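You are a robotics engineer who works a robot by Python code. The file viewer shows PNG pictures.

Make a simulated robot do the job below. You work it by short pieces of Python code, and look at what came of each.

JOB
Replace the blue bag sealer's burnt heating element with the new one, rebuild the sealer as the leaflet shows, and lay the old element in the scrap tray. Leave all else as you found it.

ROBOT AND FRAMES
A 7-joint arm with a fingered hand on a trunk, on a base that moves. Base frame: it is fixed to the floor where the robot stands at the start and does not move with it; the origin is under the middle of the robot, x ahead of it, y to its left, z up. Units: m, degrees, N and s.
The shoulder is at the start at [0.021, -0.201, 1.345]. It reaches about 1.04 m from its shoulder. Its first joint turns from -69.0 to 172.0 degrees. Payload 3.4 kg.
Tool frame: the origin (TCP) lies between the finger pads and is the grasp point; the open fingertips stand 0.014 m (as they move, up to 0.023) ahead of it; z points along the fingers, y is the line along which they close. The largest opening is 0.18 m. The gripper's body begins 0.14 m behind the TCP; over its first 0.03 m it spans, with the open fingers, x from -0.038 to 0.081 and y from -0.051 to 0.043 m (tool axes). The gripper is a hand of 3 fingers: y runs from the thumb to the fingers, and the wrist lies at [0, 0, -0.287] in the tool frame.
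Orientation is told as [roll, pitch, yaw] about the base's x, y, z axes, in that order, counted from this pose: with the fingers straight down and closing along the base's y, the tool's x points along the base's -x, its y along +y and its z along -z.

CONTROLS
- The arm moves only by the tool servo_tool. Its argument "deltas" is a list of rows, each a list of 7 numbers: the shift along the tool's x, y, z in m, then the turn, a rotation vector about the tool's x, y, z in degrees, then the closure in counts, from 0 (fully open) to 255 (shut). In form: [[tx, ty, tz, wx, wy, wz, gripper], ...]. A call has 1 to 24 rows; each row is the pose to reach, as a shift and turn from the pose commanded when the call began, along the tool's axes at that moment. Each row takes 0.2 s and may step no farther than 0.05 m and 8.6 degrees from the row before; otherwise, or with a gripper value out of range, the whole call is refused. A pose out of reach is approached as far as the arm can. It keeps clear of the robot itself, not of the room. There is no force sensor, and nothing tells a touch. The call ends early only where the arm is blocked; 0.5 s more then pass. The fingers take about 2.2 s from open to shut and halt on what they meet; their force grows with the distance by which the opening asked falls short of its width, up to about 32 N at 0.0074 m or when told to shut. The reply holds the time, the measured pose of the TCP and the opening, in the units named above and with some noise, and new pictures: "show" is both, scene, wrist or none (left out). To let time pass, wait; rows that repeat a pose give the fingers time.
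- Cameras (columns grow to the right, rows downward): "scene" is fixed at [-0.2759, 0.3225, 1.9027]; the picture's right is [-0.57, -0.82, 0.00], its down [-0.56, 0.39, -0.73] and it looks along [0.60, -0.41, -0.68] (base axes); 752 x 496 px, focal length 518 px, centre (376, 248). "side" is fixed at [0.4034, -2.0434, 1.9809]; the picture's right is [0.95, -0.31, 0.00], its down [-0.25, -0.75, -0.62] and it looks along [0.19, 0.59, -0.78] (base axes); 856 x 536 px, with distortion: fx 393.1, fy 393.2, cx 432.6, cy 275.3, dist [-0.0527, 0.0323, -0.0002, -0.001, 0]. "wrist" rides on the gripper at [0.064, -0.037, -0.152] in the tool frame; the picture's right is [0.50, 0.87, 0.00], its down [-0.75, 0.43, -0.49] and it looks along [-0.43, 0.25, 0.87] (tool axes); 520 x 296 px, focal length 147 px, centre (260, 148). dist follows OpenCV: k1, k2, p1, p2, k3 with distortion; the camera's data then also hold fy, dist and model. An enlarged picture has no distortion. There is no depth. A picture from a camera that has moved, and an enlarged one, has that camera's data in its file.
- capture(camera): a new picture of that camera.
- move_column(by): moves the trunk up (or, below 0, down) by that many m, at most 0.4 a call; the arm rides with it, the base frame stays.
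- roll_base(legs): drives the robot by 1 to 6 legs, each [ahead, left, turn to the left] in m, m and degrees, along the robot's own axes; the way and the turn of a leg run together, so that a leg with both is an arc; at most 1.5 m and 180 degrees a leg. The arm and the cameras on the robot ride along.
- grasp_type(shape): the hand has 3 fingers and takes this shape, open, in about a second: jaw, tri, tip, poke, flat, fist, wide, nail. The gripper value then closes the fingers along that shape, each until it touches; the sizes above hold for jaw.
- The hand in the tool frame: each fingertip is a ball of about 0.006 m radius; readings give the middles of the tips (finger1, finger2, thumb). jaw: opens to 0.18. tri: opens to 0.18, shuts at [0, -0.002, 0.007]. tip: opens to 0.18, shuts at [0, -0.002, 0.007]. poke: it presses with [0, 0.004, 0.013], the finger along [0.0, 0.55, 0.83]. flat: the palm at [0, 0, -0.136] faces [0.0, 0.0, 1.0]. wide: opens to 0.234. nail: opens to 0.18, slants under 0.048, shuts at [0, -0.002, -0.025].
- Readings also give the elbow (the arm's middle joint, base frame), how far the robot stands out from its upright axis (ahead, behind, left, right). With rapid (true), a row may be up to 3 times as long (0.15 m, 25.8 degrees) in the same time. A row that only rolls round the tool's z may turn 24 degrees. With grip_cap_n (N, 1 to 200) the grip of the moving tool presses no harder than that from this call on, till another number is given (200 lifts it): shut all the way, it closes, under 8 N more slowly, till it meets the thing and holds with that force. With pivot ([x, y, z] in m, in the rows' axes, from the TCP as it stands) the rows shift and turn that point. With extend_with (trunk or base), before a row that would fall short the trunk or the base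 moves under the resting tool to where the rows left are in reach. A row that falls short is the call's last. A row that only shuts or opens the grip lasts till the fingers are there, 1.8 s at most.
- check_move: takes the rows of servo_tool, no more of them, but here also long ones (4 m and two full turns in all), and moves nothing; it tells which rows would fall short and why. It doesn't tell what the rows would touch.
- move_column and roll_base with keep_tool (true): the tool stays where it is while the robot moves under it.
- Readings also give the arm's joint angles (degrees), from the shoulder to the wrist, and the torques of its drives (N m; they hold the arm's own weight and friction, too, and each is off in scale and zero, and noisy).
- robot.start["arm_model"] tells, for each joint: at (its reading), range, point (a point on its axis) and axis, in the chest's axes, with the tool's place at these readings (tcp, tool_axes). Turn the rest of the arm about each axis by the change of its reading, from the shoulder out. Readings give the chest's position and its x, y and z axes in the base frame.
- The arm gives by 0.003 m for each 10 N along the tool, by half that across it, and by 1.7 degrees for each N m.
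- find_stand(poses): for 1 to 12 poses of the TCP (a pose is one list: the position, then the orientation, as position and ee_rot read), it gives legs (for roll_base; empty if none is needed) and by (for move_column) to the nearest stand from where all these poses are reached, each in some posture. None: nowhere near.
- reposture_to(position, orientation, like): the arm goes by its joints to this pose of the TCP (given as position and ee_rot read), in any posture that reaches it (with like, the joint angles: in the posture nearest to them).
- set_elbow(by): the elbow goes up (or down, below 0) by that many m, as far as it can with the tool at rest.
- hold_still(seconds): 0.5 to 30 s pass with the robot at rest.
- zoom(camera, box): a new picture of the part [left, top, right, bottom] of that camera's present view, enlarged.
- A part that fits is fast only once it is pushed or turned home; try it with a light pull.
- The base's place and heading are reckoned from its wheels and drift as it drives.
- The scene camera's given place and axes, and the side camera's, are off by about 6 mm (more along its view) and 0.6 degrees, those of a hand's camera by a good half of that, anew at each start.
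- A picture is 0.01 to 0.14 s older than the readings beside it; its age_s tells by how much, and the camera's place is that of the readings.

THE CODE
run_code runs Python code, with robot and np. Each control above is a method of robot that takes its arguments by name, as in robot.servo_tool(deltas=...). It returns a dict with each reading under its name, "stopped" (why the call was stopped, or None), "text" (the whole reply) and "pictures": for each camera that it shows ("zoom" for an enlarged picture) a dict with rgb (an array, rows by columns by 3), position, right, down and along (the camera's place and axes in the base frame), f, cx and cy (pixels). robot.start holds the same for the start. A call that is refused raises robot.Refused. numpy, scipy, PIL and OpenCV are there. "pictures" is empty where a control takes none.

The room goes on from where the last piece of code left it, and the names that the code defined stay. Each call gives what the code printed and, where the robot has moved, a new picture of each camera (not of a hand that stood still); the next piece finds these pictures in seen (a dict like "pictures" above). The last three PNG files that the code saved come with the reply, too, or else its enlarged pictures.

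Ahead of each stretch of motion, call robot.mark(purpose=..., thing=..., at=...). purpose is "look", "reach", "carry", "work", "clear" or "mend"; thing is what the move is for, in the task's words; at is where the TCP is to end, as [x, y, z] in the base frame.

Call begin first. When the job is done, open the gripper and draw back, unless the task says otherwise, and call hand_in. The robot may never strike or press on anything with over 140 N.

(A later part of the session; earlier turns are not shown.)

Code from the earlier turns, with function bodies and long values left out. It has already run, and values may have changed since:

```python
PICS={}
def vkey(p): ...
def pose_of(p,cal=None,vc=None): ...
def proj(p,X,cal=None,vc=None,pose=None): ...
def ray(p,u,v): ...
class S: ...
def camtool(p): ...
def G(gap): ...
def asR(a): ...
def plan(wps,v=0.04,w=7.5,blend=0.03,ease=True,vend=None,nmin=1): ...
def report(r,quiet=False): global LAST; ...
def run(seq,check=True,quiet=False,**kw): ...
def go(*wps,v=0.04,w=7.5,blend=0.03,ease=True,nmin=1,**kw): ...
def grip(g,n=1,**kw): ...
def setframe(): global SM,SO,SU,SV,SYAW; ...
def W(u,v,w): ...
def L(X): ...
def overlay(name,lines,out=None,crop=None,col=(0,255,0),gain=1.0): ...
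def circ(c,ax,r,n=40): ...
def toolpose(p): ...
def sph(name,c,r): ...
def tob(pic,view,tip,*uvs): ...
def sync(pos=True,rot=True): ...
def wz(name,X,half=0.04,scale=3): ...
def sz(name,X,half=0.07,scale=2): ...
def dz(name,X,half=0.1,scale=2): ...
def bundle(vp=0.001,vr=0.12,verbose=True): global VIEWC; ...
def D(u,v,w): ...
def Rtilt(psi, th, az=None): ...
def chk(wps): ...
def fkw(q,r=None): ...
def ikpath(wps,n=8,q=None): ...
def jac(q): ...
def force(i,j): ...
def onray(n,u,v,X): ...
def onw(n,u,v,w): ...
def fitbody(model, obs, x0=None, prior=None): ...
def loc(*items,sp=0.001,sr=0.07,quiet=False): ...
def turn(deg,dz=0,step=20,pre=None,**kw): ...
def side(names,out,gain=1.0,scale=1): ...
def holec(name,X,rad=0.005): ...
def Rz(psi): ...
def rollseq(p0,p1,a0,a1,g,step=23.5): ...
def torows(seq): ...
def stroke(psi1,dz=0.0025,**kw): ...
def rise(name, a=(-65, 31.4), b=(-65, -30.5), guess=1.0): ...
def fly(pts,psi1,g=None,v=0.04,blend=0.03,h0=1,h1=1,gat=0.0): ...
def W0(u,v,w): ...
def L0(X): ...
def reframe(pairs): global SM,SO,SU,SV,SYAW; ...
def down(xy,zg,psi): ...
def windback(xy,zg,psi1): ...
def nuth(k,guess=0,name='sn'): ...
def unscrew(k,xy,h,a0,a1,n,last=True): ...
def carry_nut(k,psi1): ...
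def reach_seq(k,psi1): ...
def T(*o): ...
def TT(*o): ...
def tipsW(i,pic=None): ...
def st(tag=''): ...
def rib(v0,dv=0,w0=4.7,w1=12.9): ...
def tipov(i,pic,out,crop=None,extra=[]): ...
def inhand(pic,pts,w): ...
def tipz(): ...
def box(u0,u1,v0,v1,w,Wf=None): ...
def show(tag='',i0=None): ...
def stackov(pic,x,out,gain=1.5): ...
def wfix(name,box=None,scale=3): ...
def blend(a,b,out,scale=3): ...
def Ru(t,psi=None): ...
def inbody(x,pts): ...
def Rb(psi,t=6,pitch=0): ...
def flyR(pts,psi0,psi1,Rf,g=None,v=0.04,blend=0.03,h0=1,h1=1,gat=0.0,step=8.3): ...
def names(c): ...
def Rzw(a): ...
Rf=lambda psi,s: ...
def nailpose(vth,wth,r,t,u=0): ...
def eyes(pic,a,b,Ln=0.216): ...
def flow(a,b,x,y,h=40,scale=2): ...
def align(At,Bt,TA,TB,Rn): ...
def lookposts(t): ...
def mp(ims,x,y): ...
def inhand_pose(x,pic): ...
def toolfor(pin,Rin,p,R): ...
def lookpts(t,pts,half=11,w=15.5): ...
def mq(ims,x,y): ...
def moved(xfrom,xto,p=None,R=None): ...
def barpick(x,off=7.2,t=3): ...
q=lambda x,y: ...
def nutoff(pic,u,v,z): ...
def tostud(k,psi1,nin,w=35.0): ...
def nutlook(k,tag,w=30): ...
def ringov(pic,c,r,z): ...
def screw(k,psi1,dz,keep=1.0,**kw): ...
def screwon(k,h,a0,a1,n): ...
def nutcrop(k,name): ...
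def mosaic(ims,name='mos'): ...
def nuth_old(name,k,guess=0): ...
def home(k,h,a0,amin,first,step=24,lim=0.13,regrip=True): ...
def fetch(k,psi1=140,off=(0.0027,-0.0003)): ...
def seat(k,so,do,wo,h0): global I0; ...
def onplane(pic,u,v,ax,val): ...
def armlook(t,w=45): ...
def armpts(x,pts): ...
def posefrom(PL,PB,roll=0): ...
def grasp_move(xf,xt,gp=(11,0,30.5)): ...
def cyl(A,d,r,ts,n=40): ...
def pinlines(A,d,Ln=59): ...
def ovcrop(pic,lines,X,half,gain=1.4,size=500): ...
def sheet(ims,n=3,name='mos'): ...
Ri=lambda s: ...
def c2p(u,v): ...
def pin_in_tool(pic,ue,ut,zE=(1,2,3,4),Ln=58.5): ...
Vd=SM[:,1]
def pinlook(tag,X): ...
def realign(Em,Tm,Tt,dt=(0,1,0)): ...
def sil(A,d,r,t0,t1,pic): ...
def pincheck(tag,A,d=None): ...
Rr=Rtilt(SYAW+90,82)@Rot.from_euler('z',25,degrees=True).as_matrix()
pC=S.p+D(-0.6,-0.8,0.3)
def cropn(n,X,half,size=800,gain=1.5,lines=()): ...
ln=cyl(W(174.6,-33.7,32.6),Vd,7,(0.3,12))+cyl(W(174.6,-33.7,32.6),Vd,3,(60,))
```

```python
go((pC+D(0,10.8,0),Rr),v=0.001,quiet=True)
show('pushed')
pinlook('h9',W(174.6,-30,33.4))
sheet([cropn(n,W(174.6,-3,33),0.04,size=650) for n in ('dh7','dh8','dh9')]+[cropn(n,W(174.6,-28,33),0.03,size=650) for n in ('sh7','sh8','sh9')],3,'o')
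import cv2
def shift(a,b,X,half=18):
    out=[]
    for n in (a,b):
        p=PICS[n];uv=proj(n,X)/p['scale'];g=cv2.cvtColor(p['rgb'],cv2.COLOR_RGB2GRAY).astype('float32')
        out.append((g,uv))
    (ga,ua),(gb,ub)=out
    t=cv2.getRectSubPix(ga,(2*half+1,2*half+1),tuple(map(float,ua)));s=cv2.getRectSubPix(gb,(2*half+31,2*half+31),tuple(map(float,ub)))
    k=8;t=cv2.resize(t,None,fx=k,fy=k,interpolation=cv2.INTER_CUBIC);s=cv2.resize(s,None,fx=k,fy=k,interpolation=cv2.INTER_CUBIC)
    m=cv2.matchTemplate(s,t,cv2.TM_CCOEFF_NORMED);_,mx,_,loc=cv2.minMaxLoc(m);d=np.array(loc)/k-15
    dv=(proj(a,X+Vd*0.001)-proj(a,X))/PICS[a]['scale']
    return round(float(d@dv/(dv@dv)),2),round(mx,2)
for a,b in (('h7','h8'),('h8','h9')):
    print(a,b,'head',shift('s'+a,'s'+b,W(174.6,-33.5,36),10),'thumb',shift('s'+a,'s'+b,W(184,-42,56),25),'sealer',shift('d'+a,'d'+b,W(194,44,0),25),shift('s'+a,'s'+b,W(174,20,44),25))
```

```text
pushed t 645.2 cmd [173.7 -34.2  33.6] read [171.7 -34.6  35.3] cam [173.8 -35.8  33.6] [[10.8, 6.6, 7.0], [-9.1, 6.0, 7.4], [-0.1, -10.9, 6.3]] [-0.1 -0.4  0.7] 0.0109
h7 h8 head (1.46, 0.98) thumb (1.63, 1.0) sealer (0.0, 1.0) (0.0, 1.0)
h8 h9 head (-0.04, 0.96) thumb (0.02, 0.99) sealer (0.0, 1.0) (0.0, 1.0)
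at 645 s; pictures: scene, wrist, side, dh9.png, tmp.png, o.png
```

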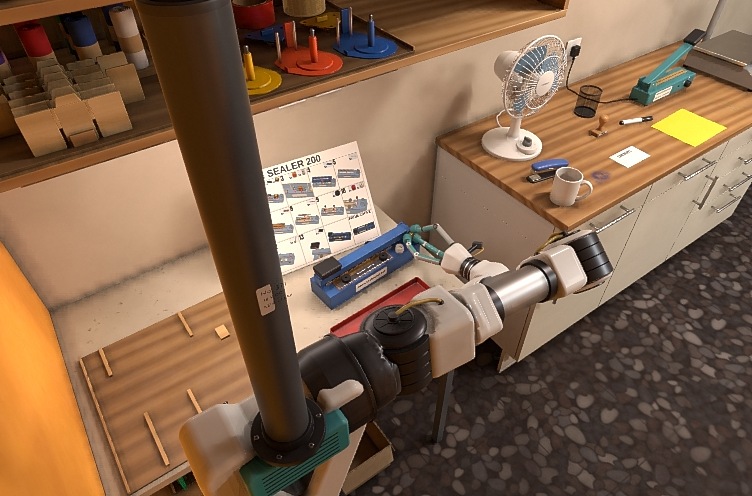

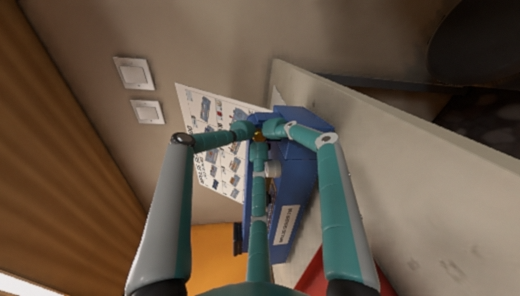

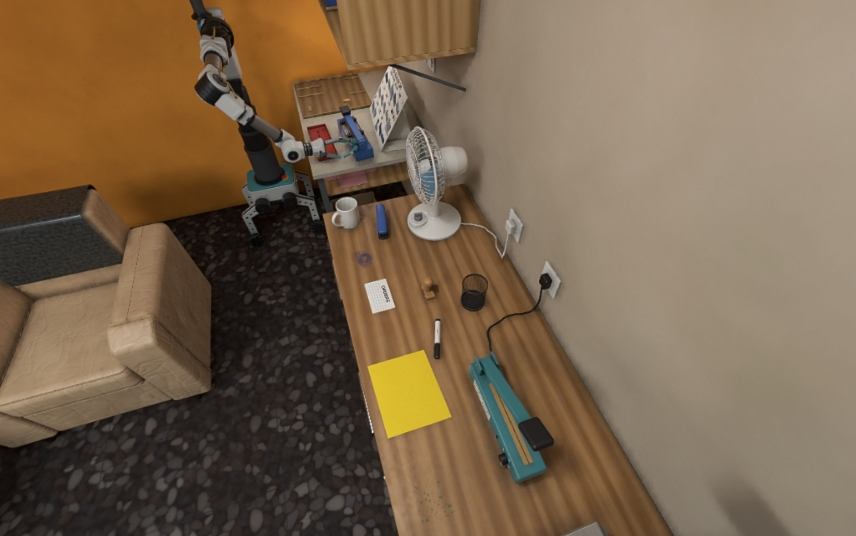

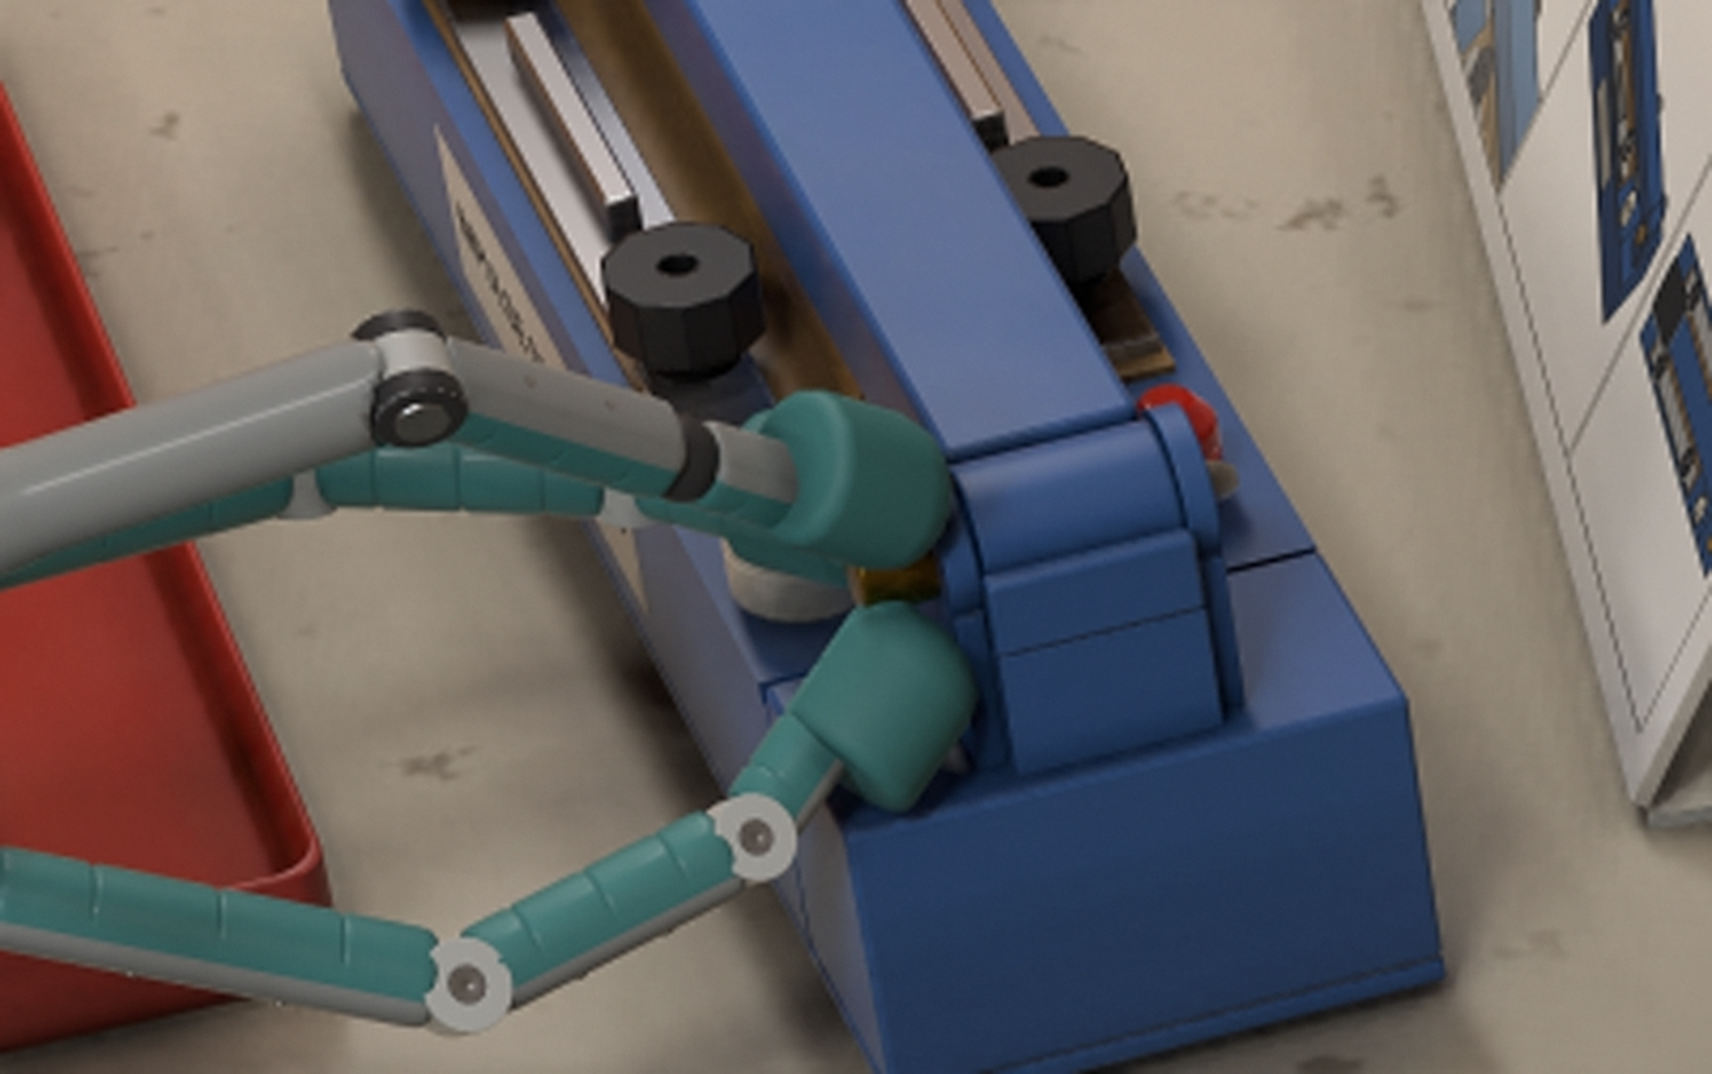

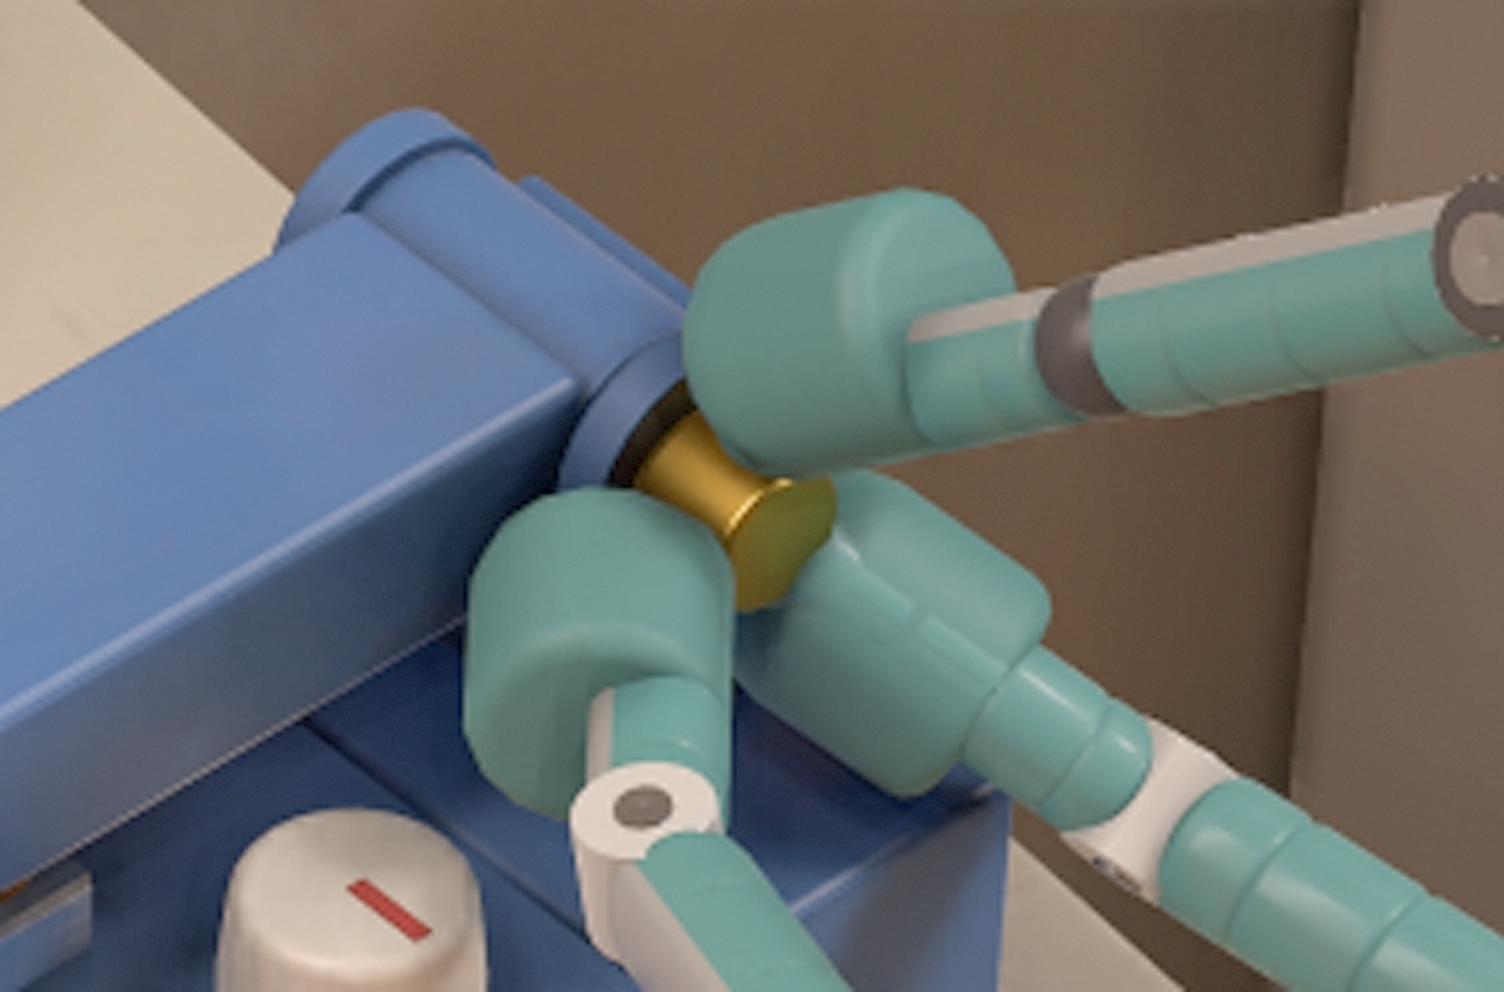

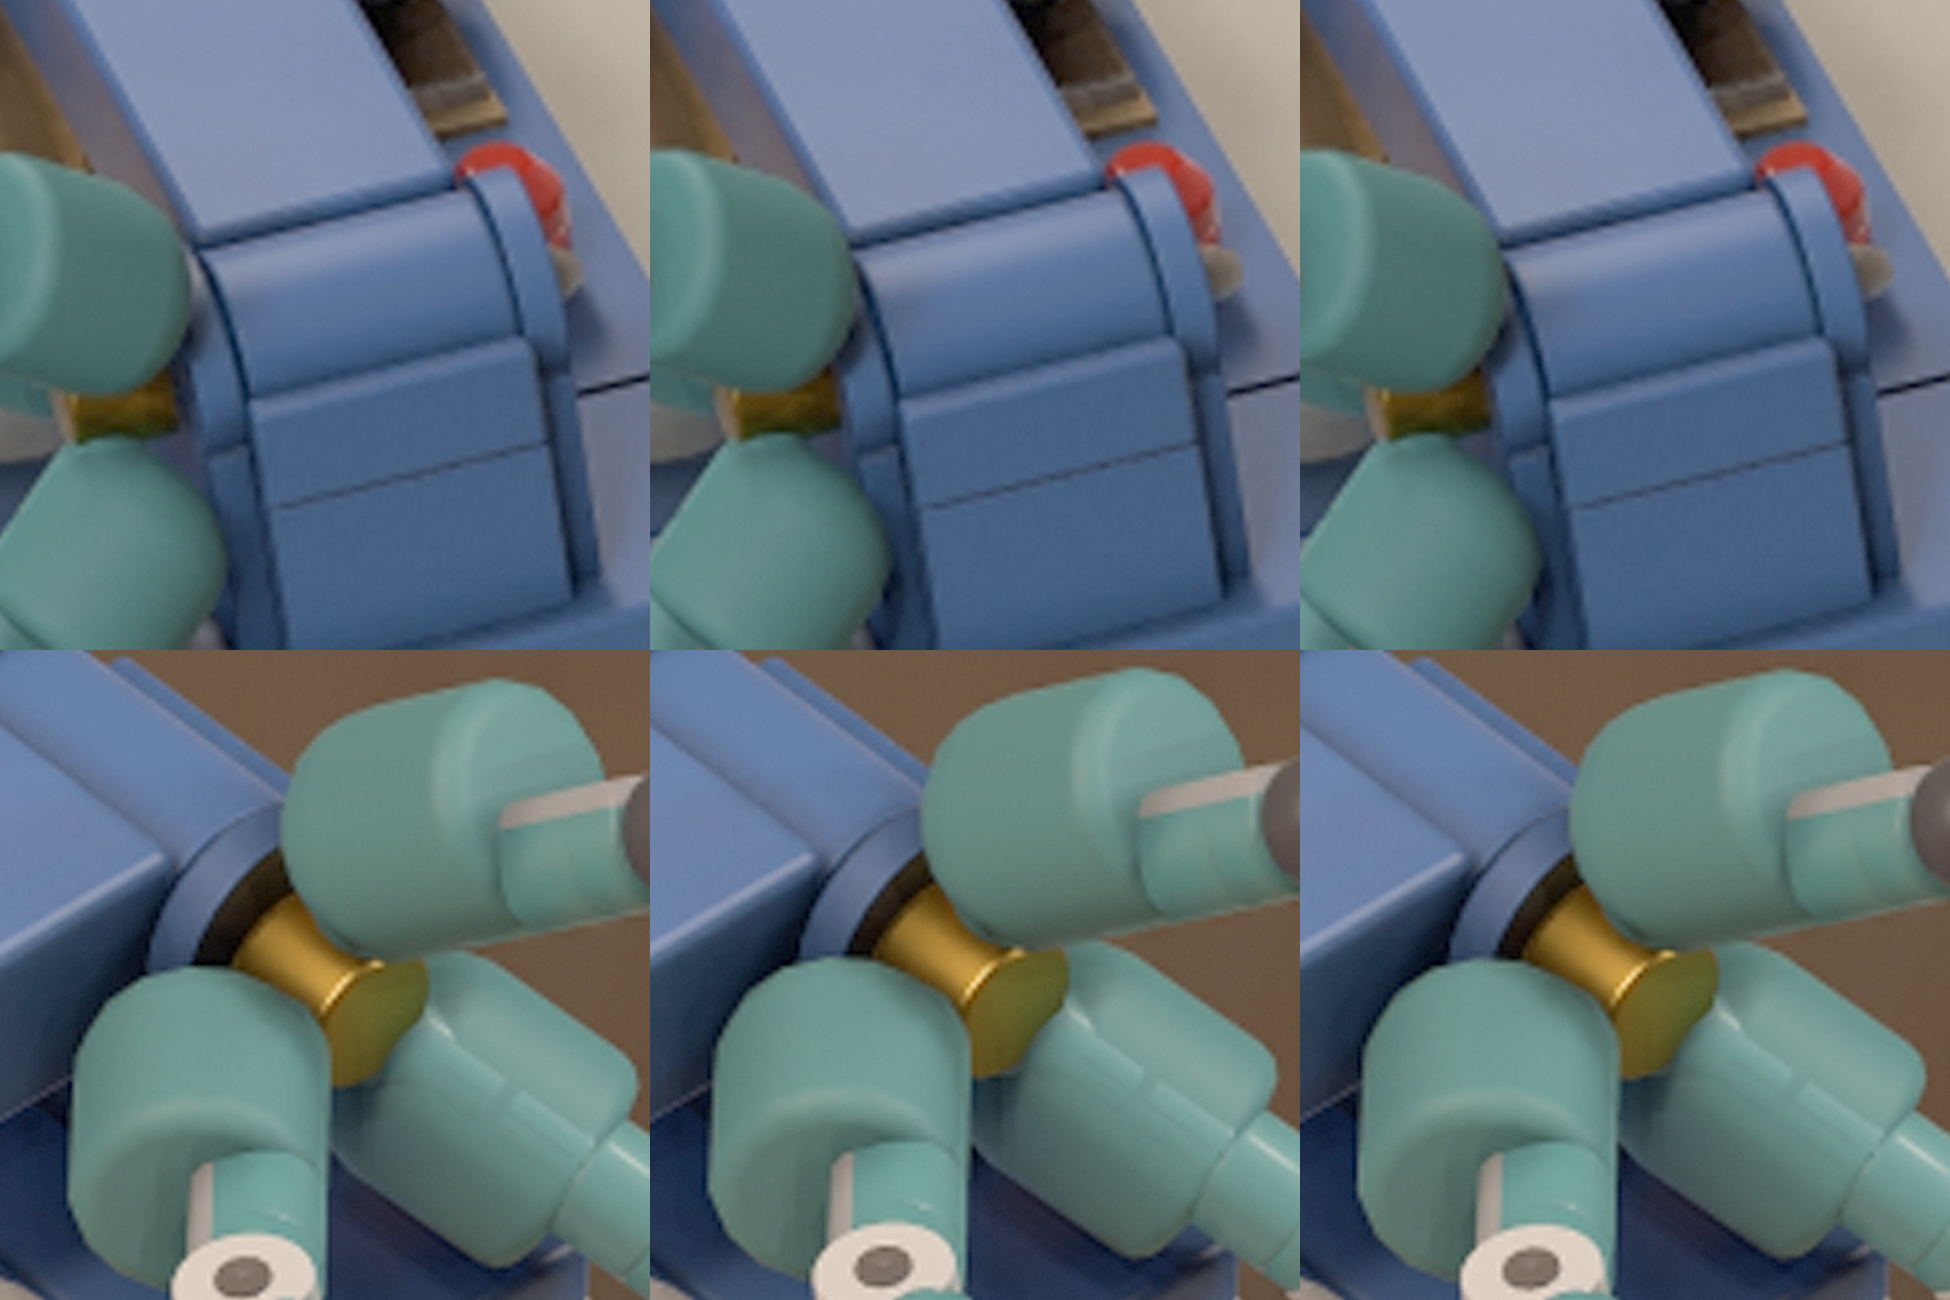

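```python
robot.mark(purpose='work',thing='hinge pin',at=(pC+D(0,7.3,0)).round(3).tolist())
go((pC+D(0,7.3,0),Rr),v=0.0012,quiet=True)
show('pull')
pinlook('h10',W(174.6,-30,33.4))
for a,b in (('h9','h10'),):
    print(a,b,'head',shift('s'+a,'s'+b,W(174.6,-33.5,36),10),'thumb',shift('s'+a,'s'+b,W(184,-42,56),25),'sealer',shift('d'+a,'d'+b,W(194,44,0),25),shift('s'+a,'s'+b,W(174,20,44),25))
sheet([cropn(n,W(174.6,-3,33),0.04,size=650) for n in ('d3','dh9','dh10')]+[cropn(n,W(174.6,-28,33),0.03,size=650) for n in ('sh7','sh9','sh10')],3,'o')
```

```text
pull t 647.2 cmd [173.7 -37.7  33.6] read [172.8 -37.4  32.6] cam [174.5 -38.6  32.4] [[10.8, 5.4, 6.6], [-9.1, 6.0, 7.4], [-0.1, -10.9, 6.3]] [-0.6 -5.5  2.1] 0.0115
h9 h10 head (-1.23, 0.93) thumb (-1.09, 1.0) sealer (0.0, 1.0) (0.0, 1.0)
at 647 s; pictures: scene, wrist, side, dh10.png, tmp.png, o.png
```

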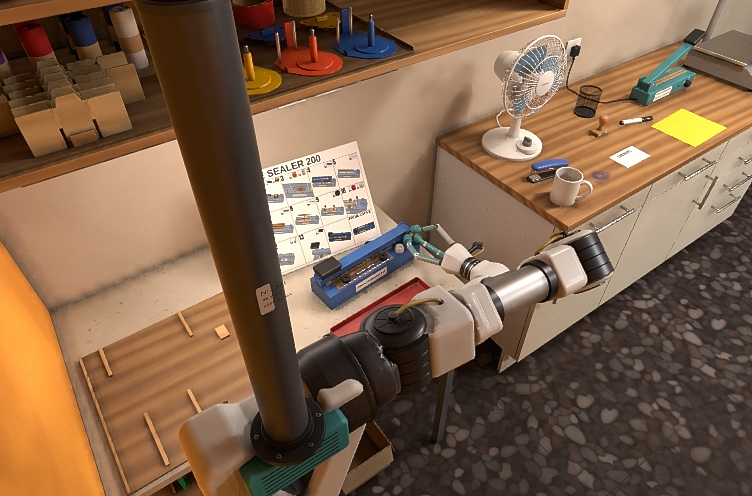

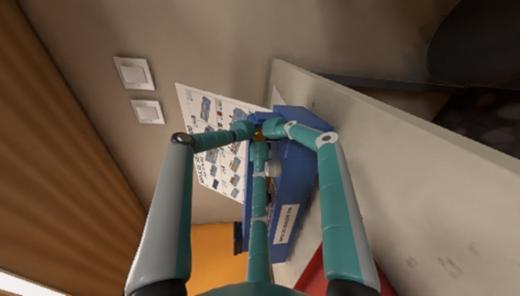

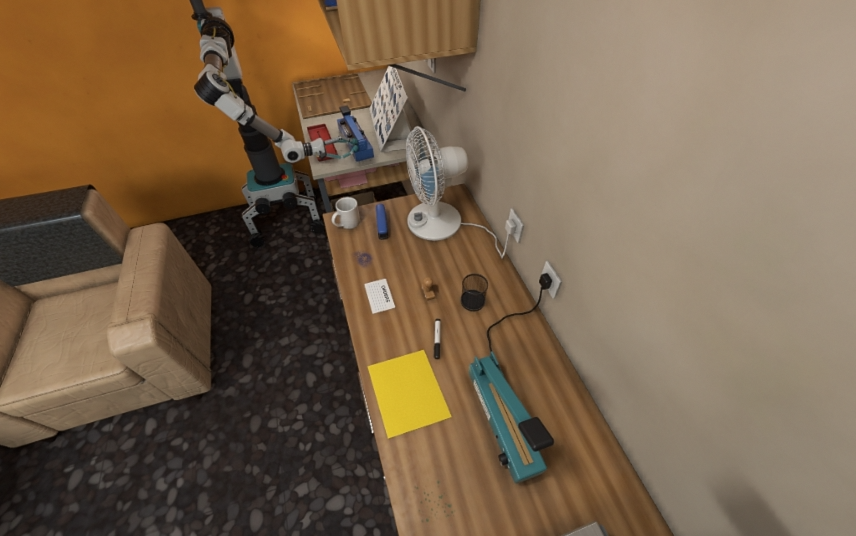

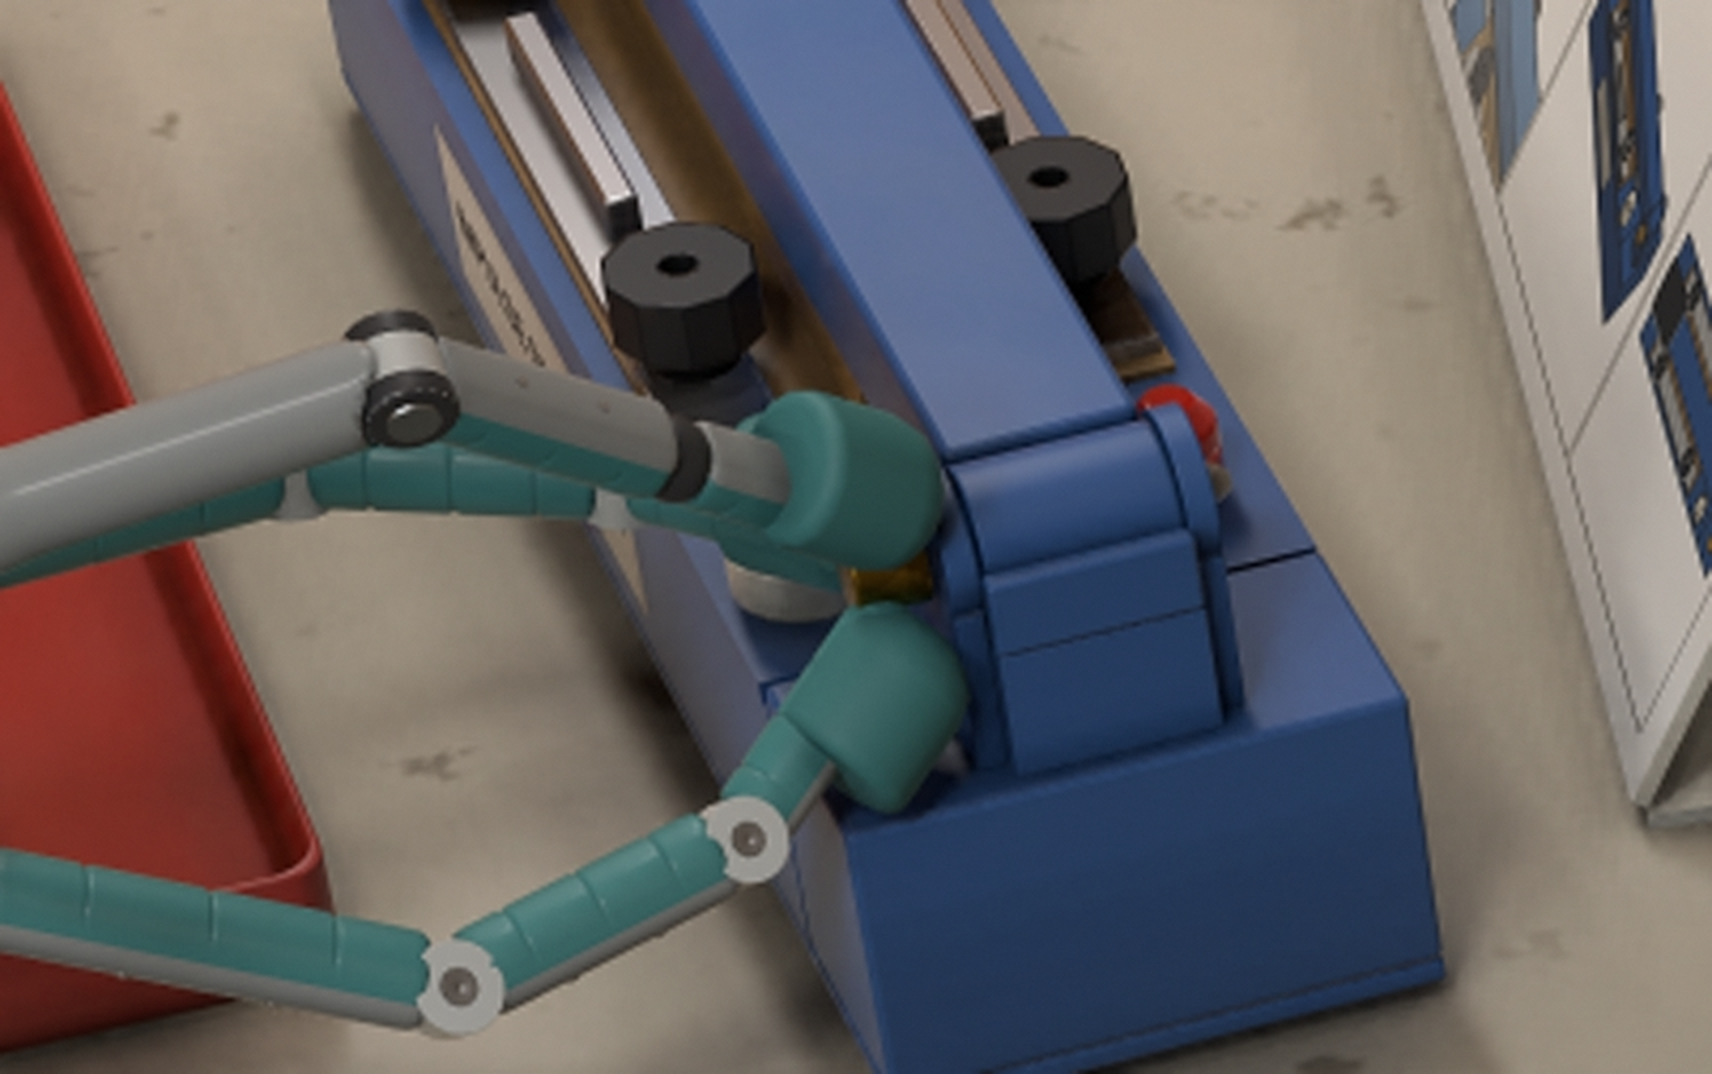

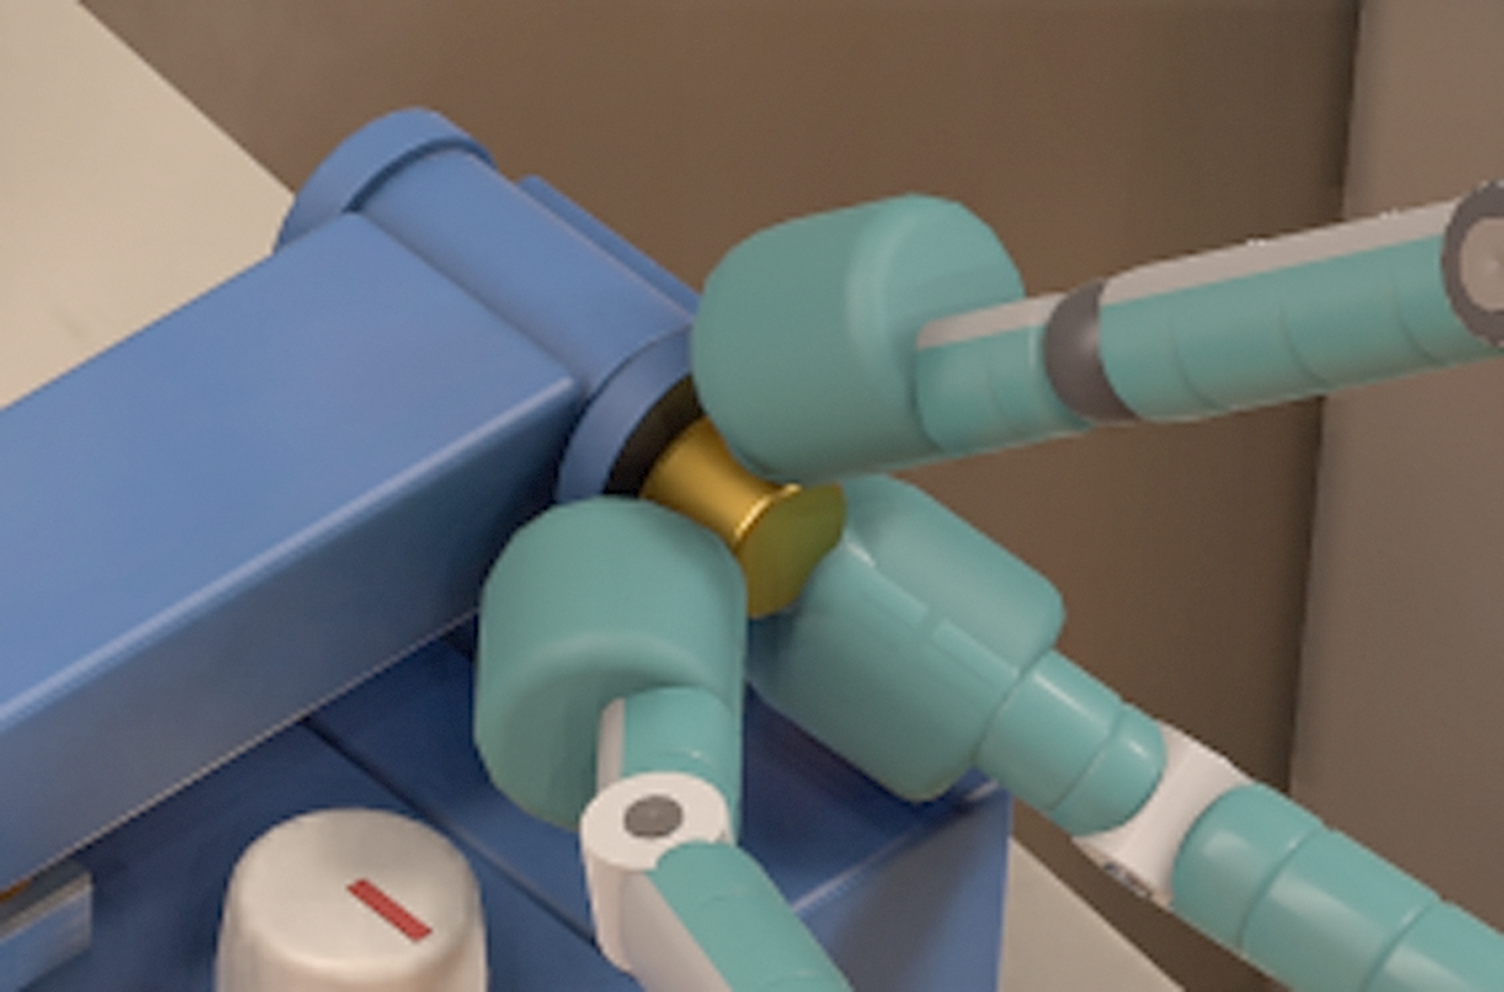

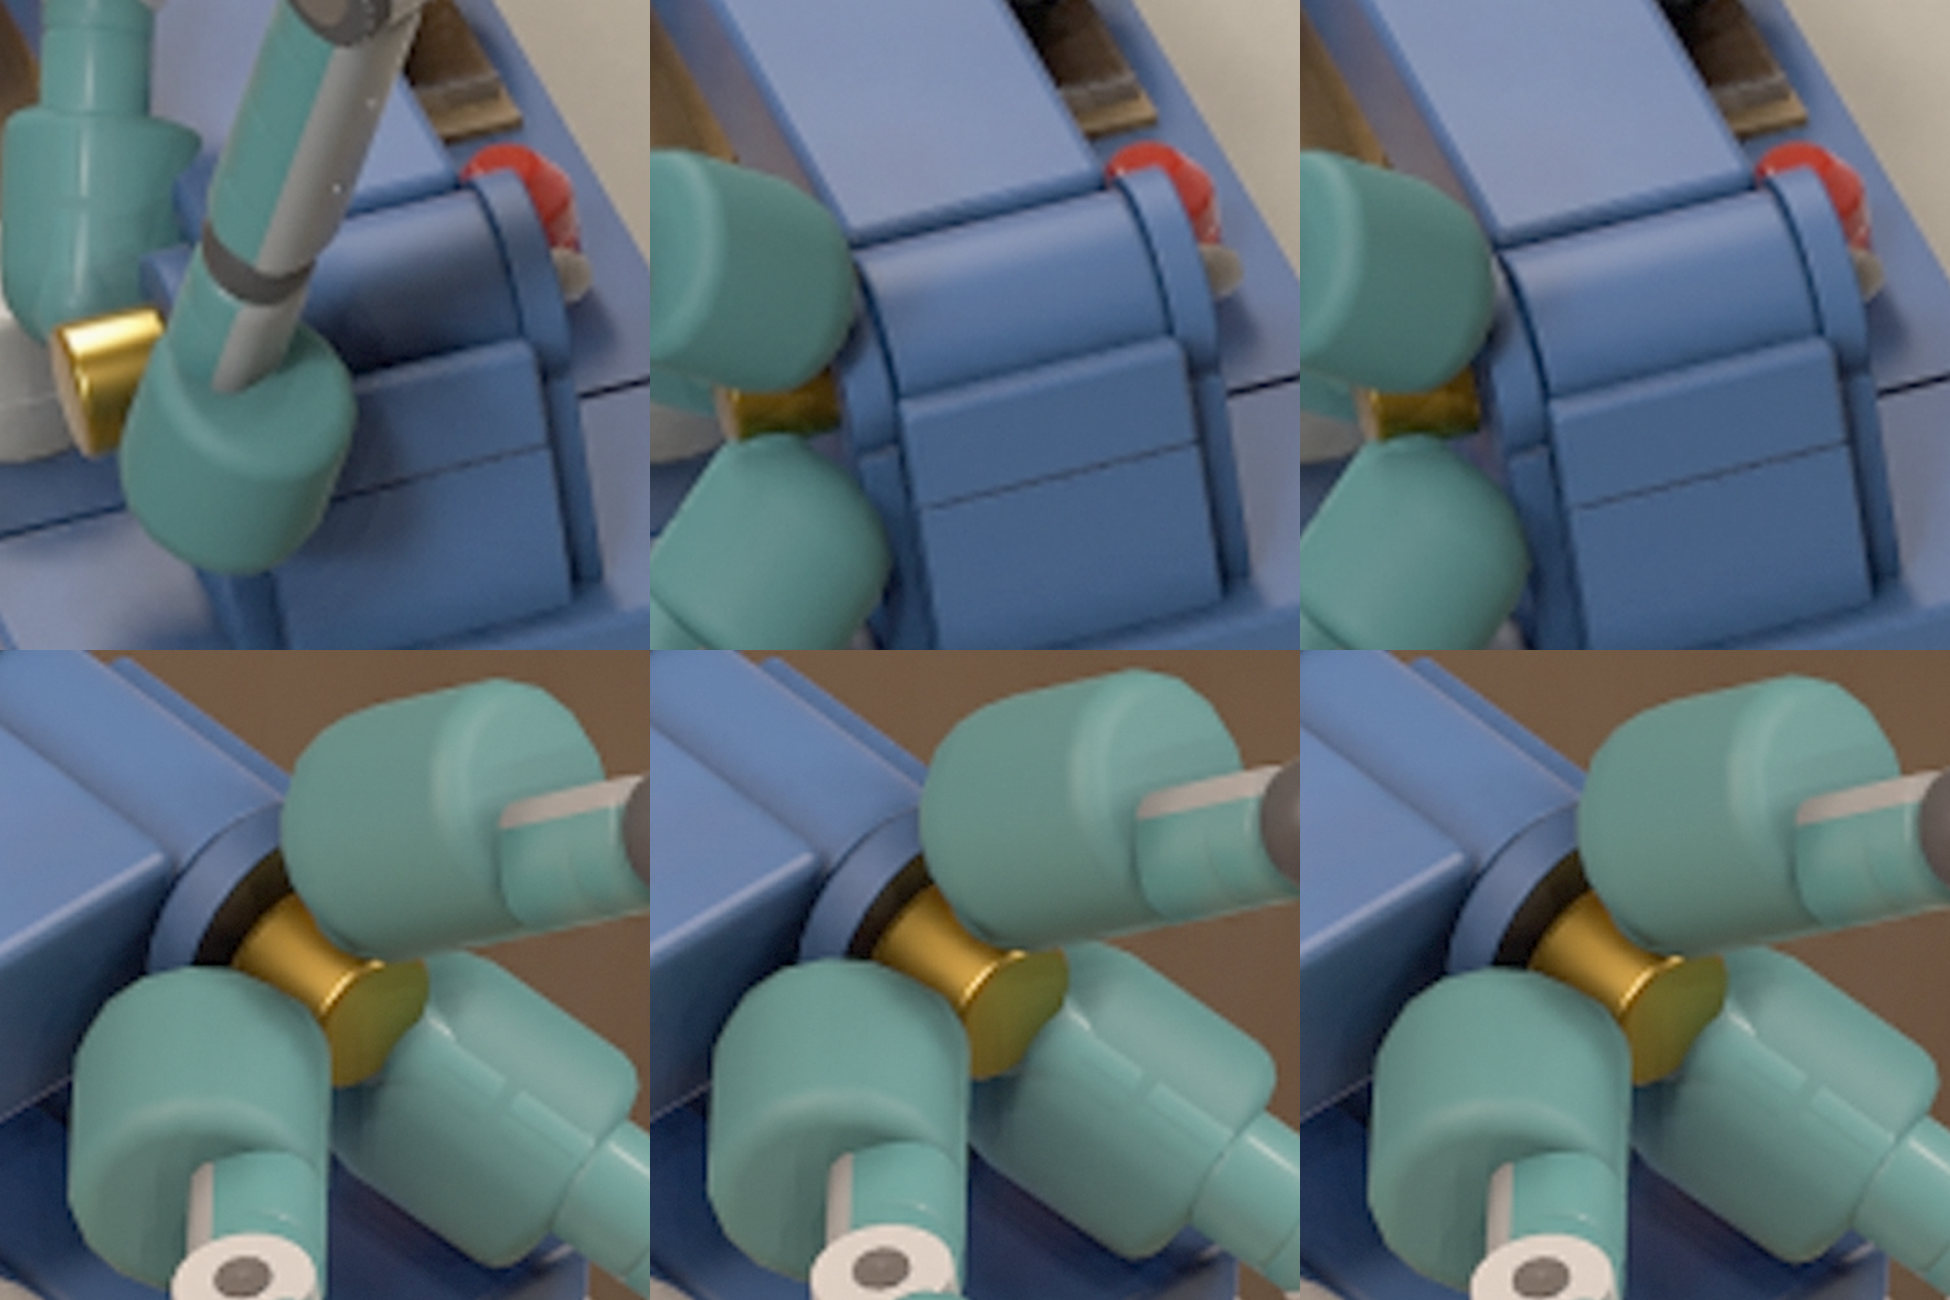

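```python
robot.mark(purpose='work',thing='hinge pin',at=(pC+D(0,10,0)).round(3).tolist())
I0=len(S.log)-1
go((pC+D(0,12.0,0),Rr),v=0.0012,quiet=True)
show('press')
pinlook('h11',W(174.6,-30,33.4))
for a,b in (('h9','h11'),):
    print(a,b,'head',shift('s'+a,'s'+b,W(174.6,-33.5,36),10),'thumb',shift('s'+a,'s'+b,W(184,-42,56),25),'sealer',shift('d'+a,'d'+b,W(194,44,0),25),shift('s'+a,'s'+b,W(174,20,44),25))
sheet([cropn(n,W(174.6,-3,33),0.04,size=650) for n in ('d3','dh9','dh11')]+[cropn(n,W(174.6,-28,33),0.03,size=650) for n in ('sh10','sh9','sh11')],3,'o')
```

```text
press t 648.6 cmd [173.7 -33.   33.6] read [173.4 -35.7  32.8] cam [174.6 -35.3  34.2] [[9.9, 6.0, 6.5], [-9.1, 6.0, 7.4], [-0.6, -10.1, 5.4]] [ 1.2  5.6 -0.5] 0.0116
h9 h11 head (-0.01, 0.93) thumb (0.21, 0.99) sealer (0.0, 1.0) (0.0, 1.0)
at 649 s; pictures: scene, wrist, side, dh11.png, tmp.png, o.png
```

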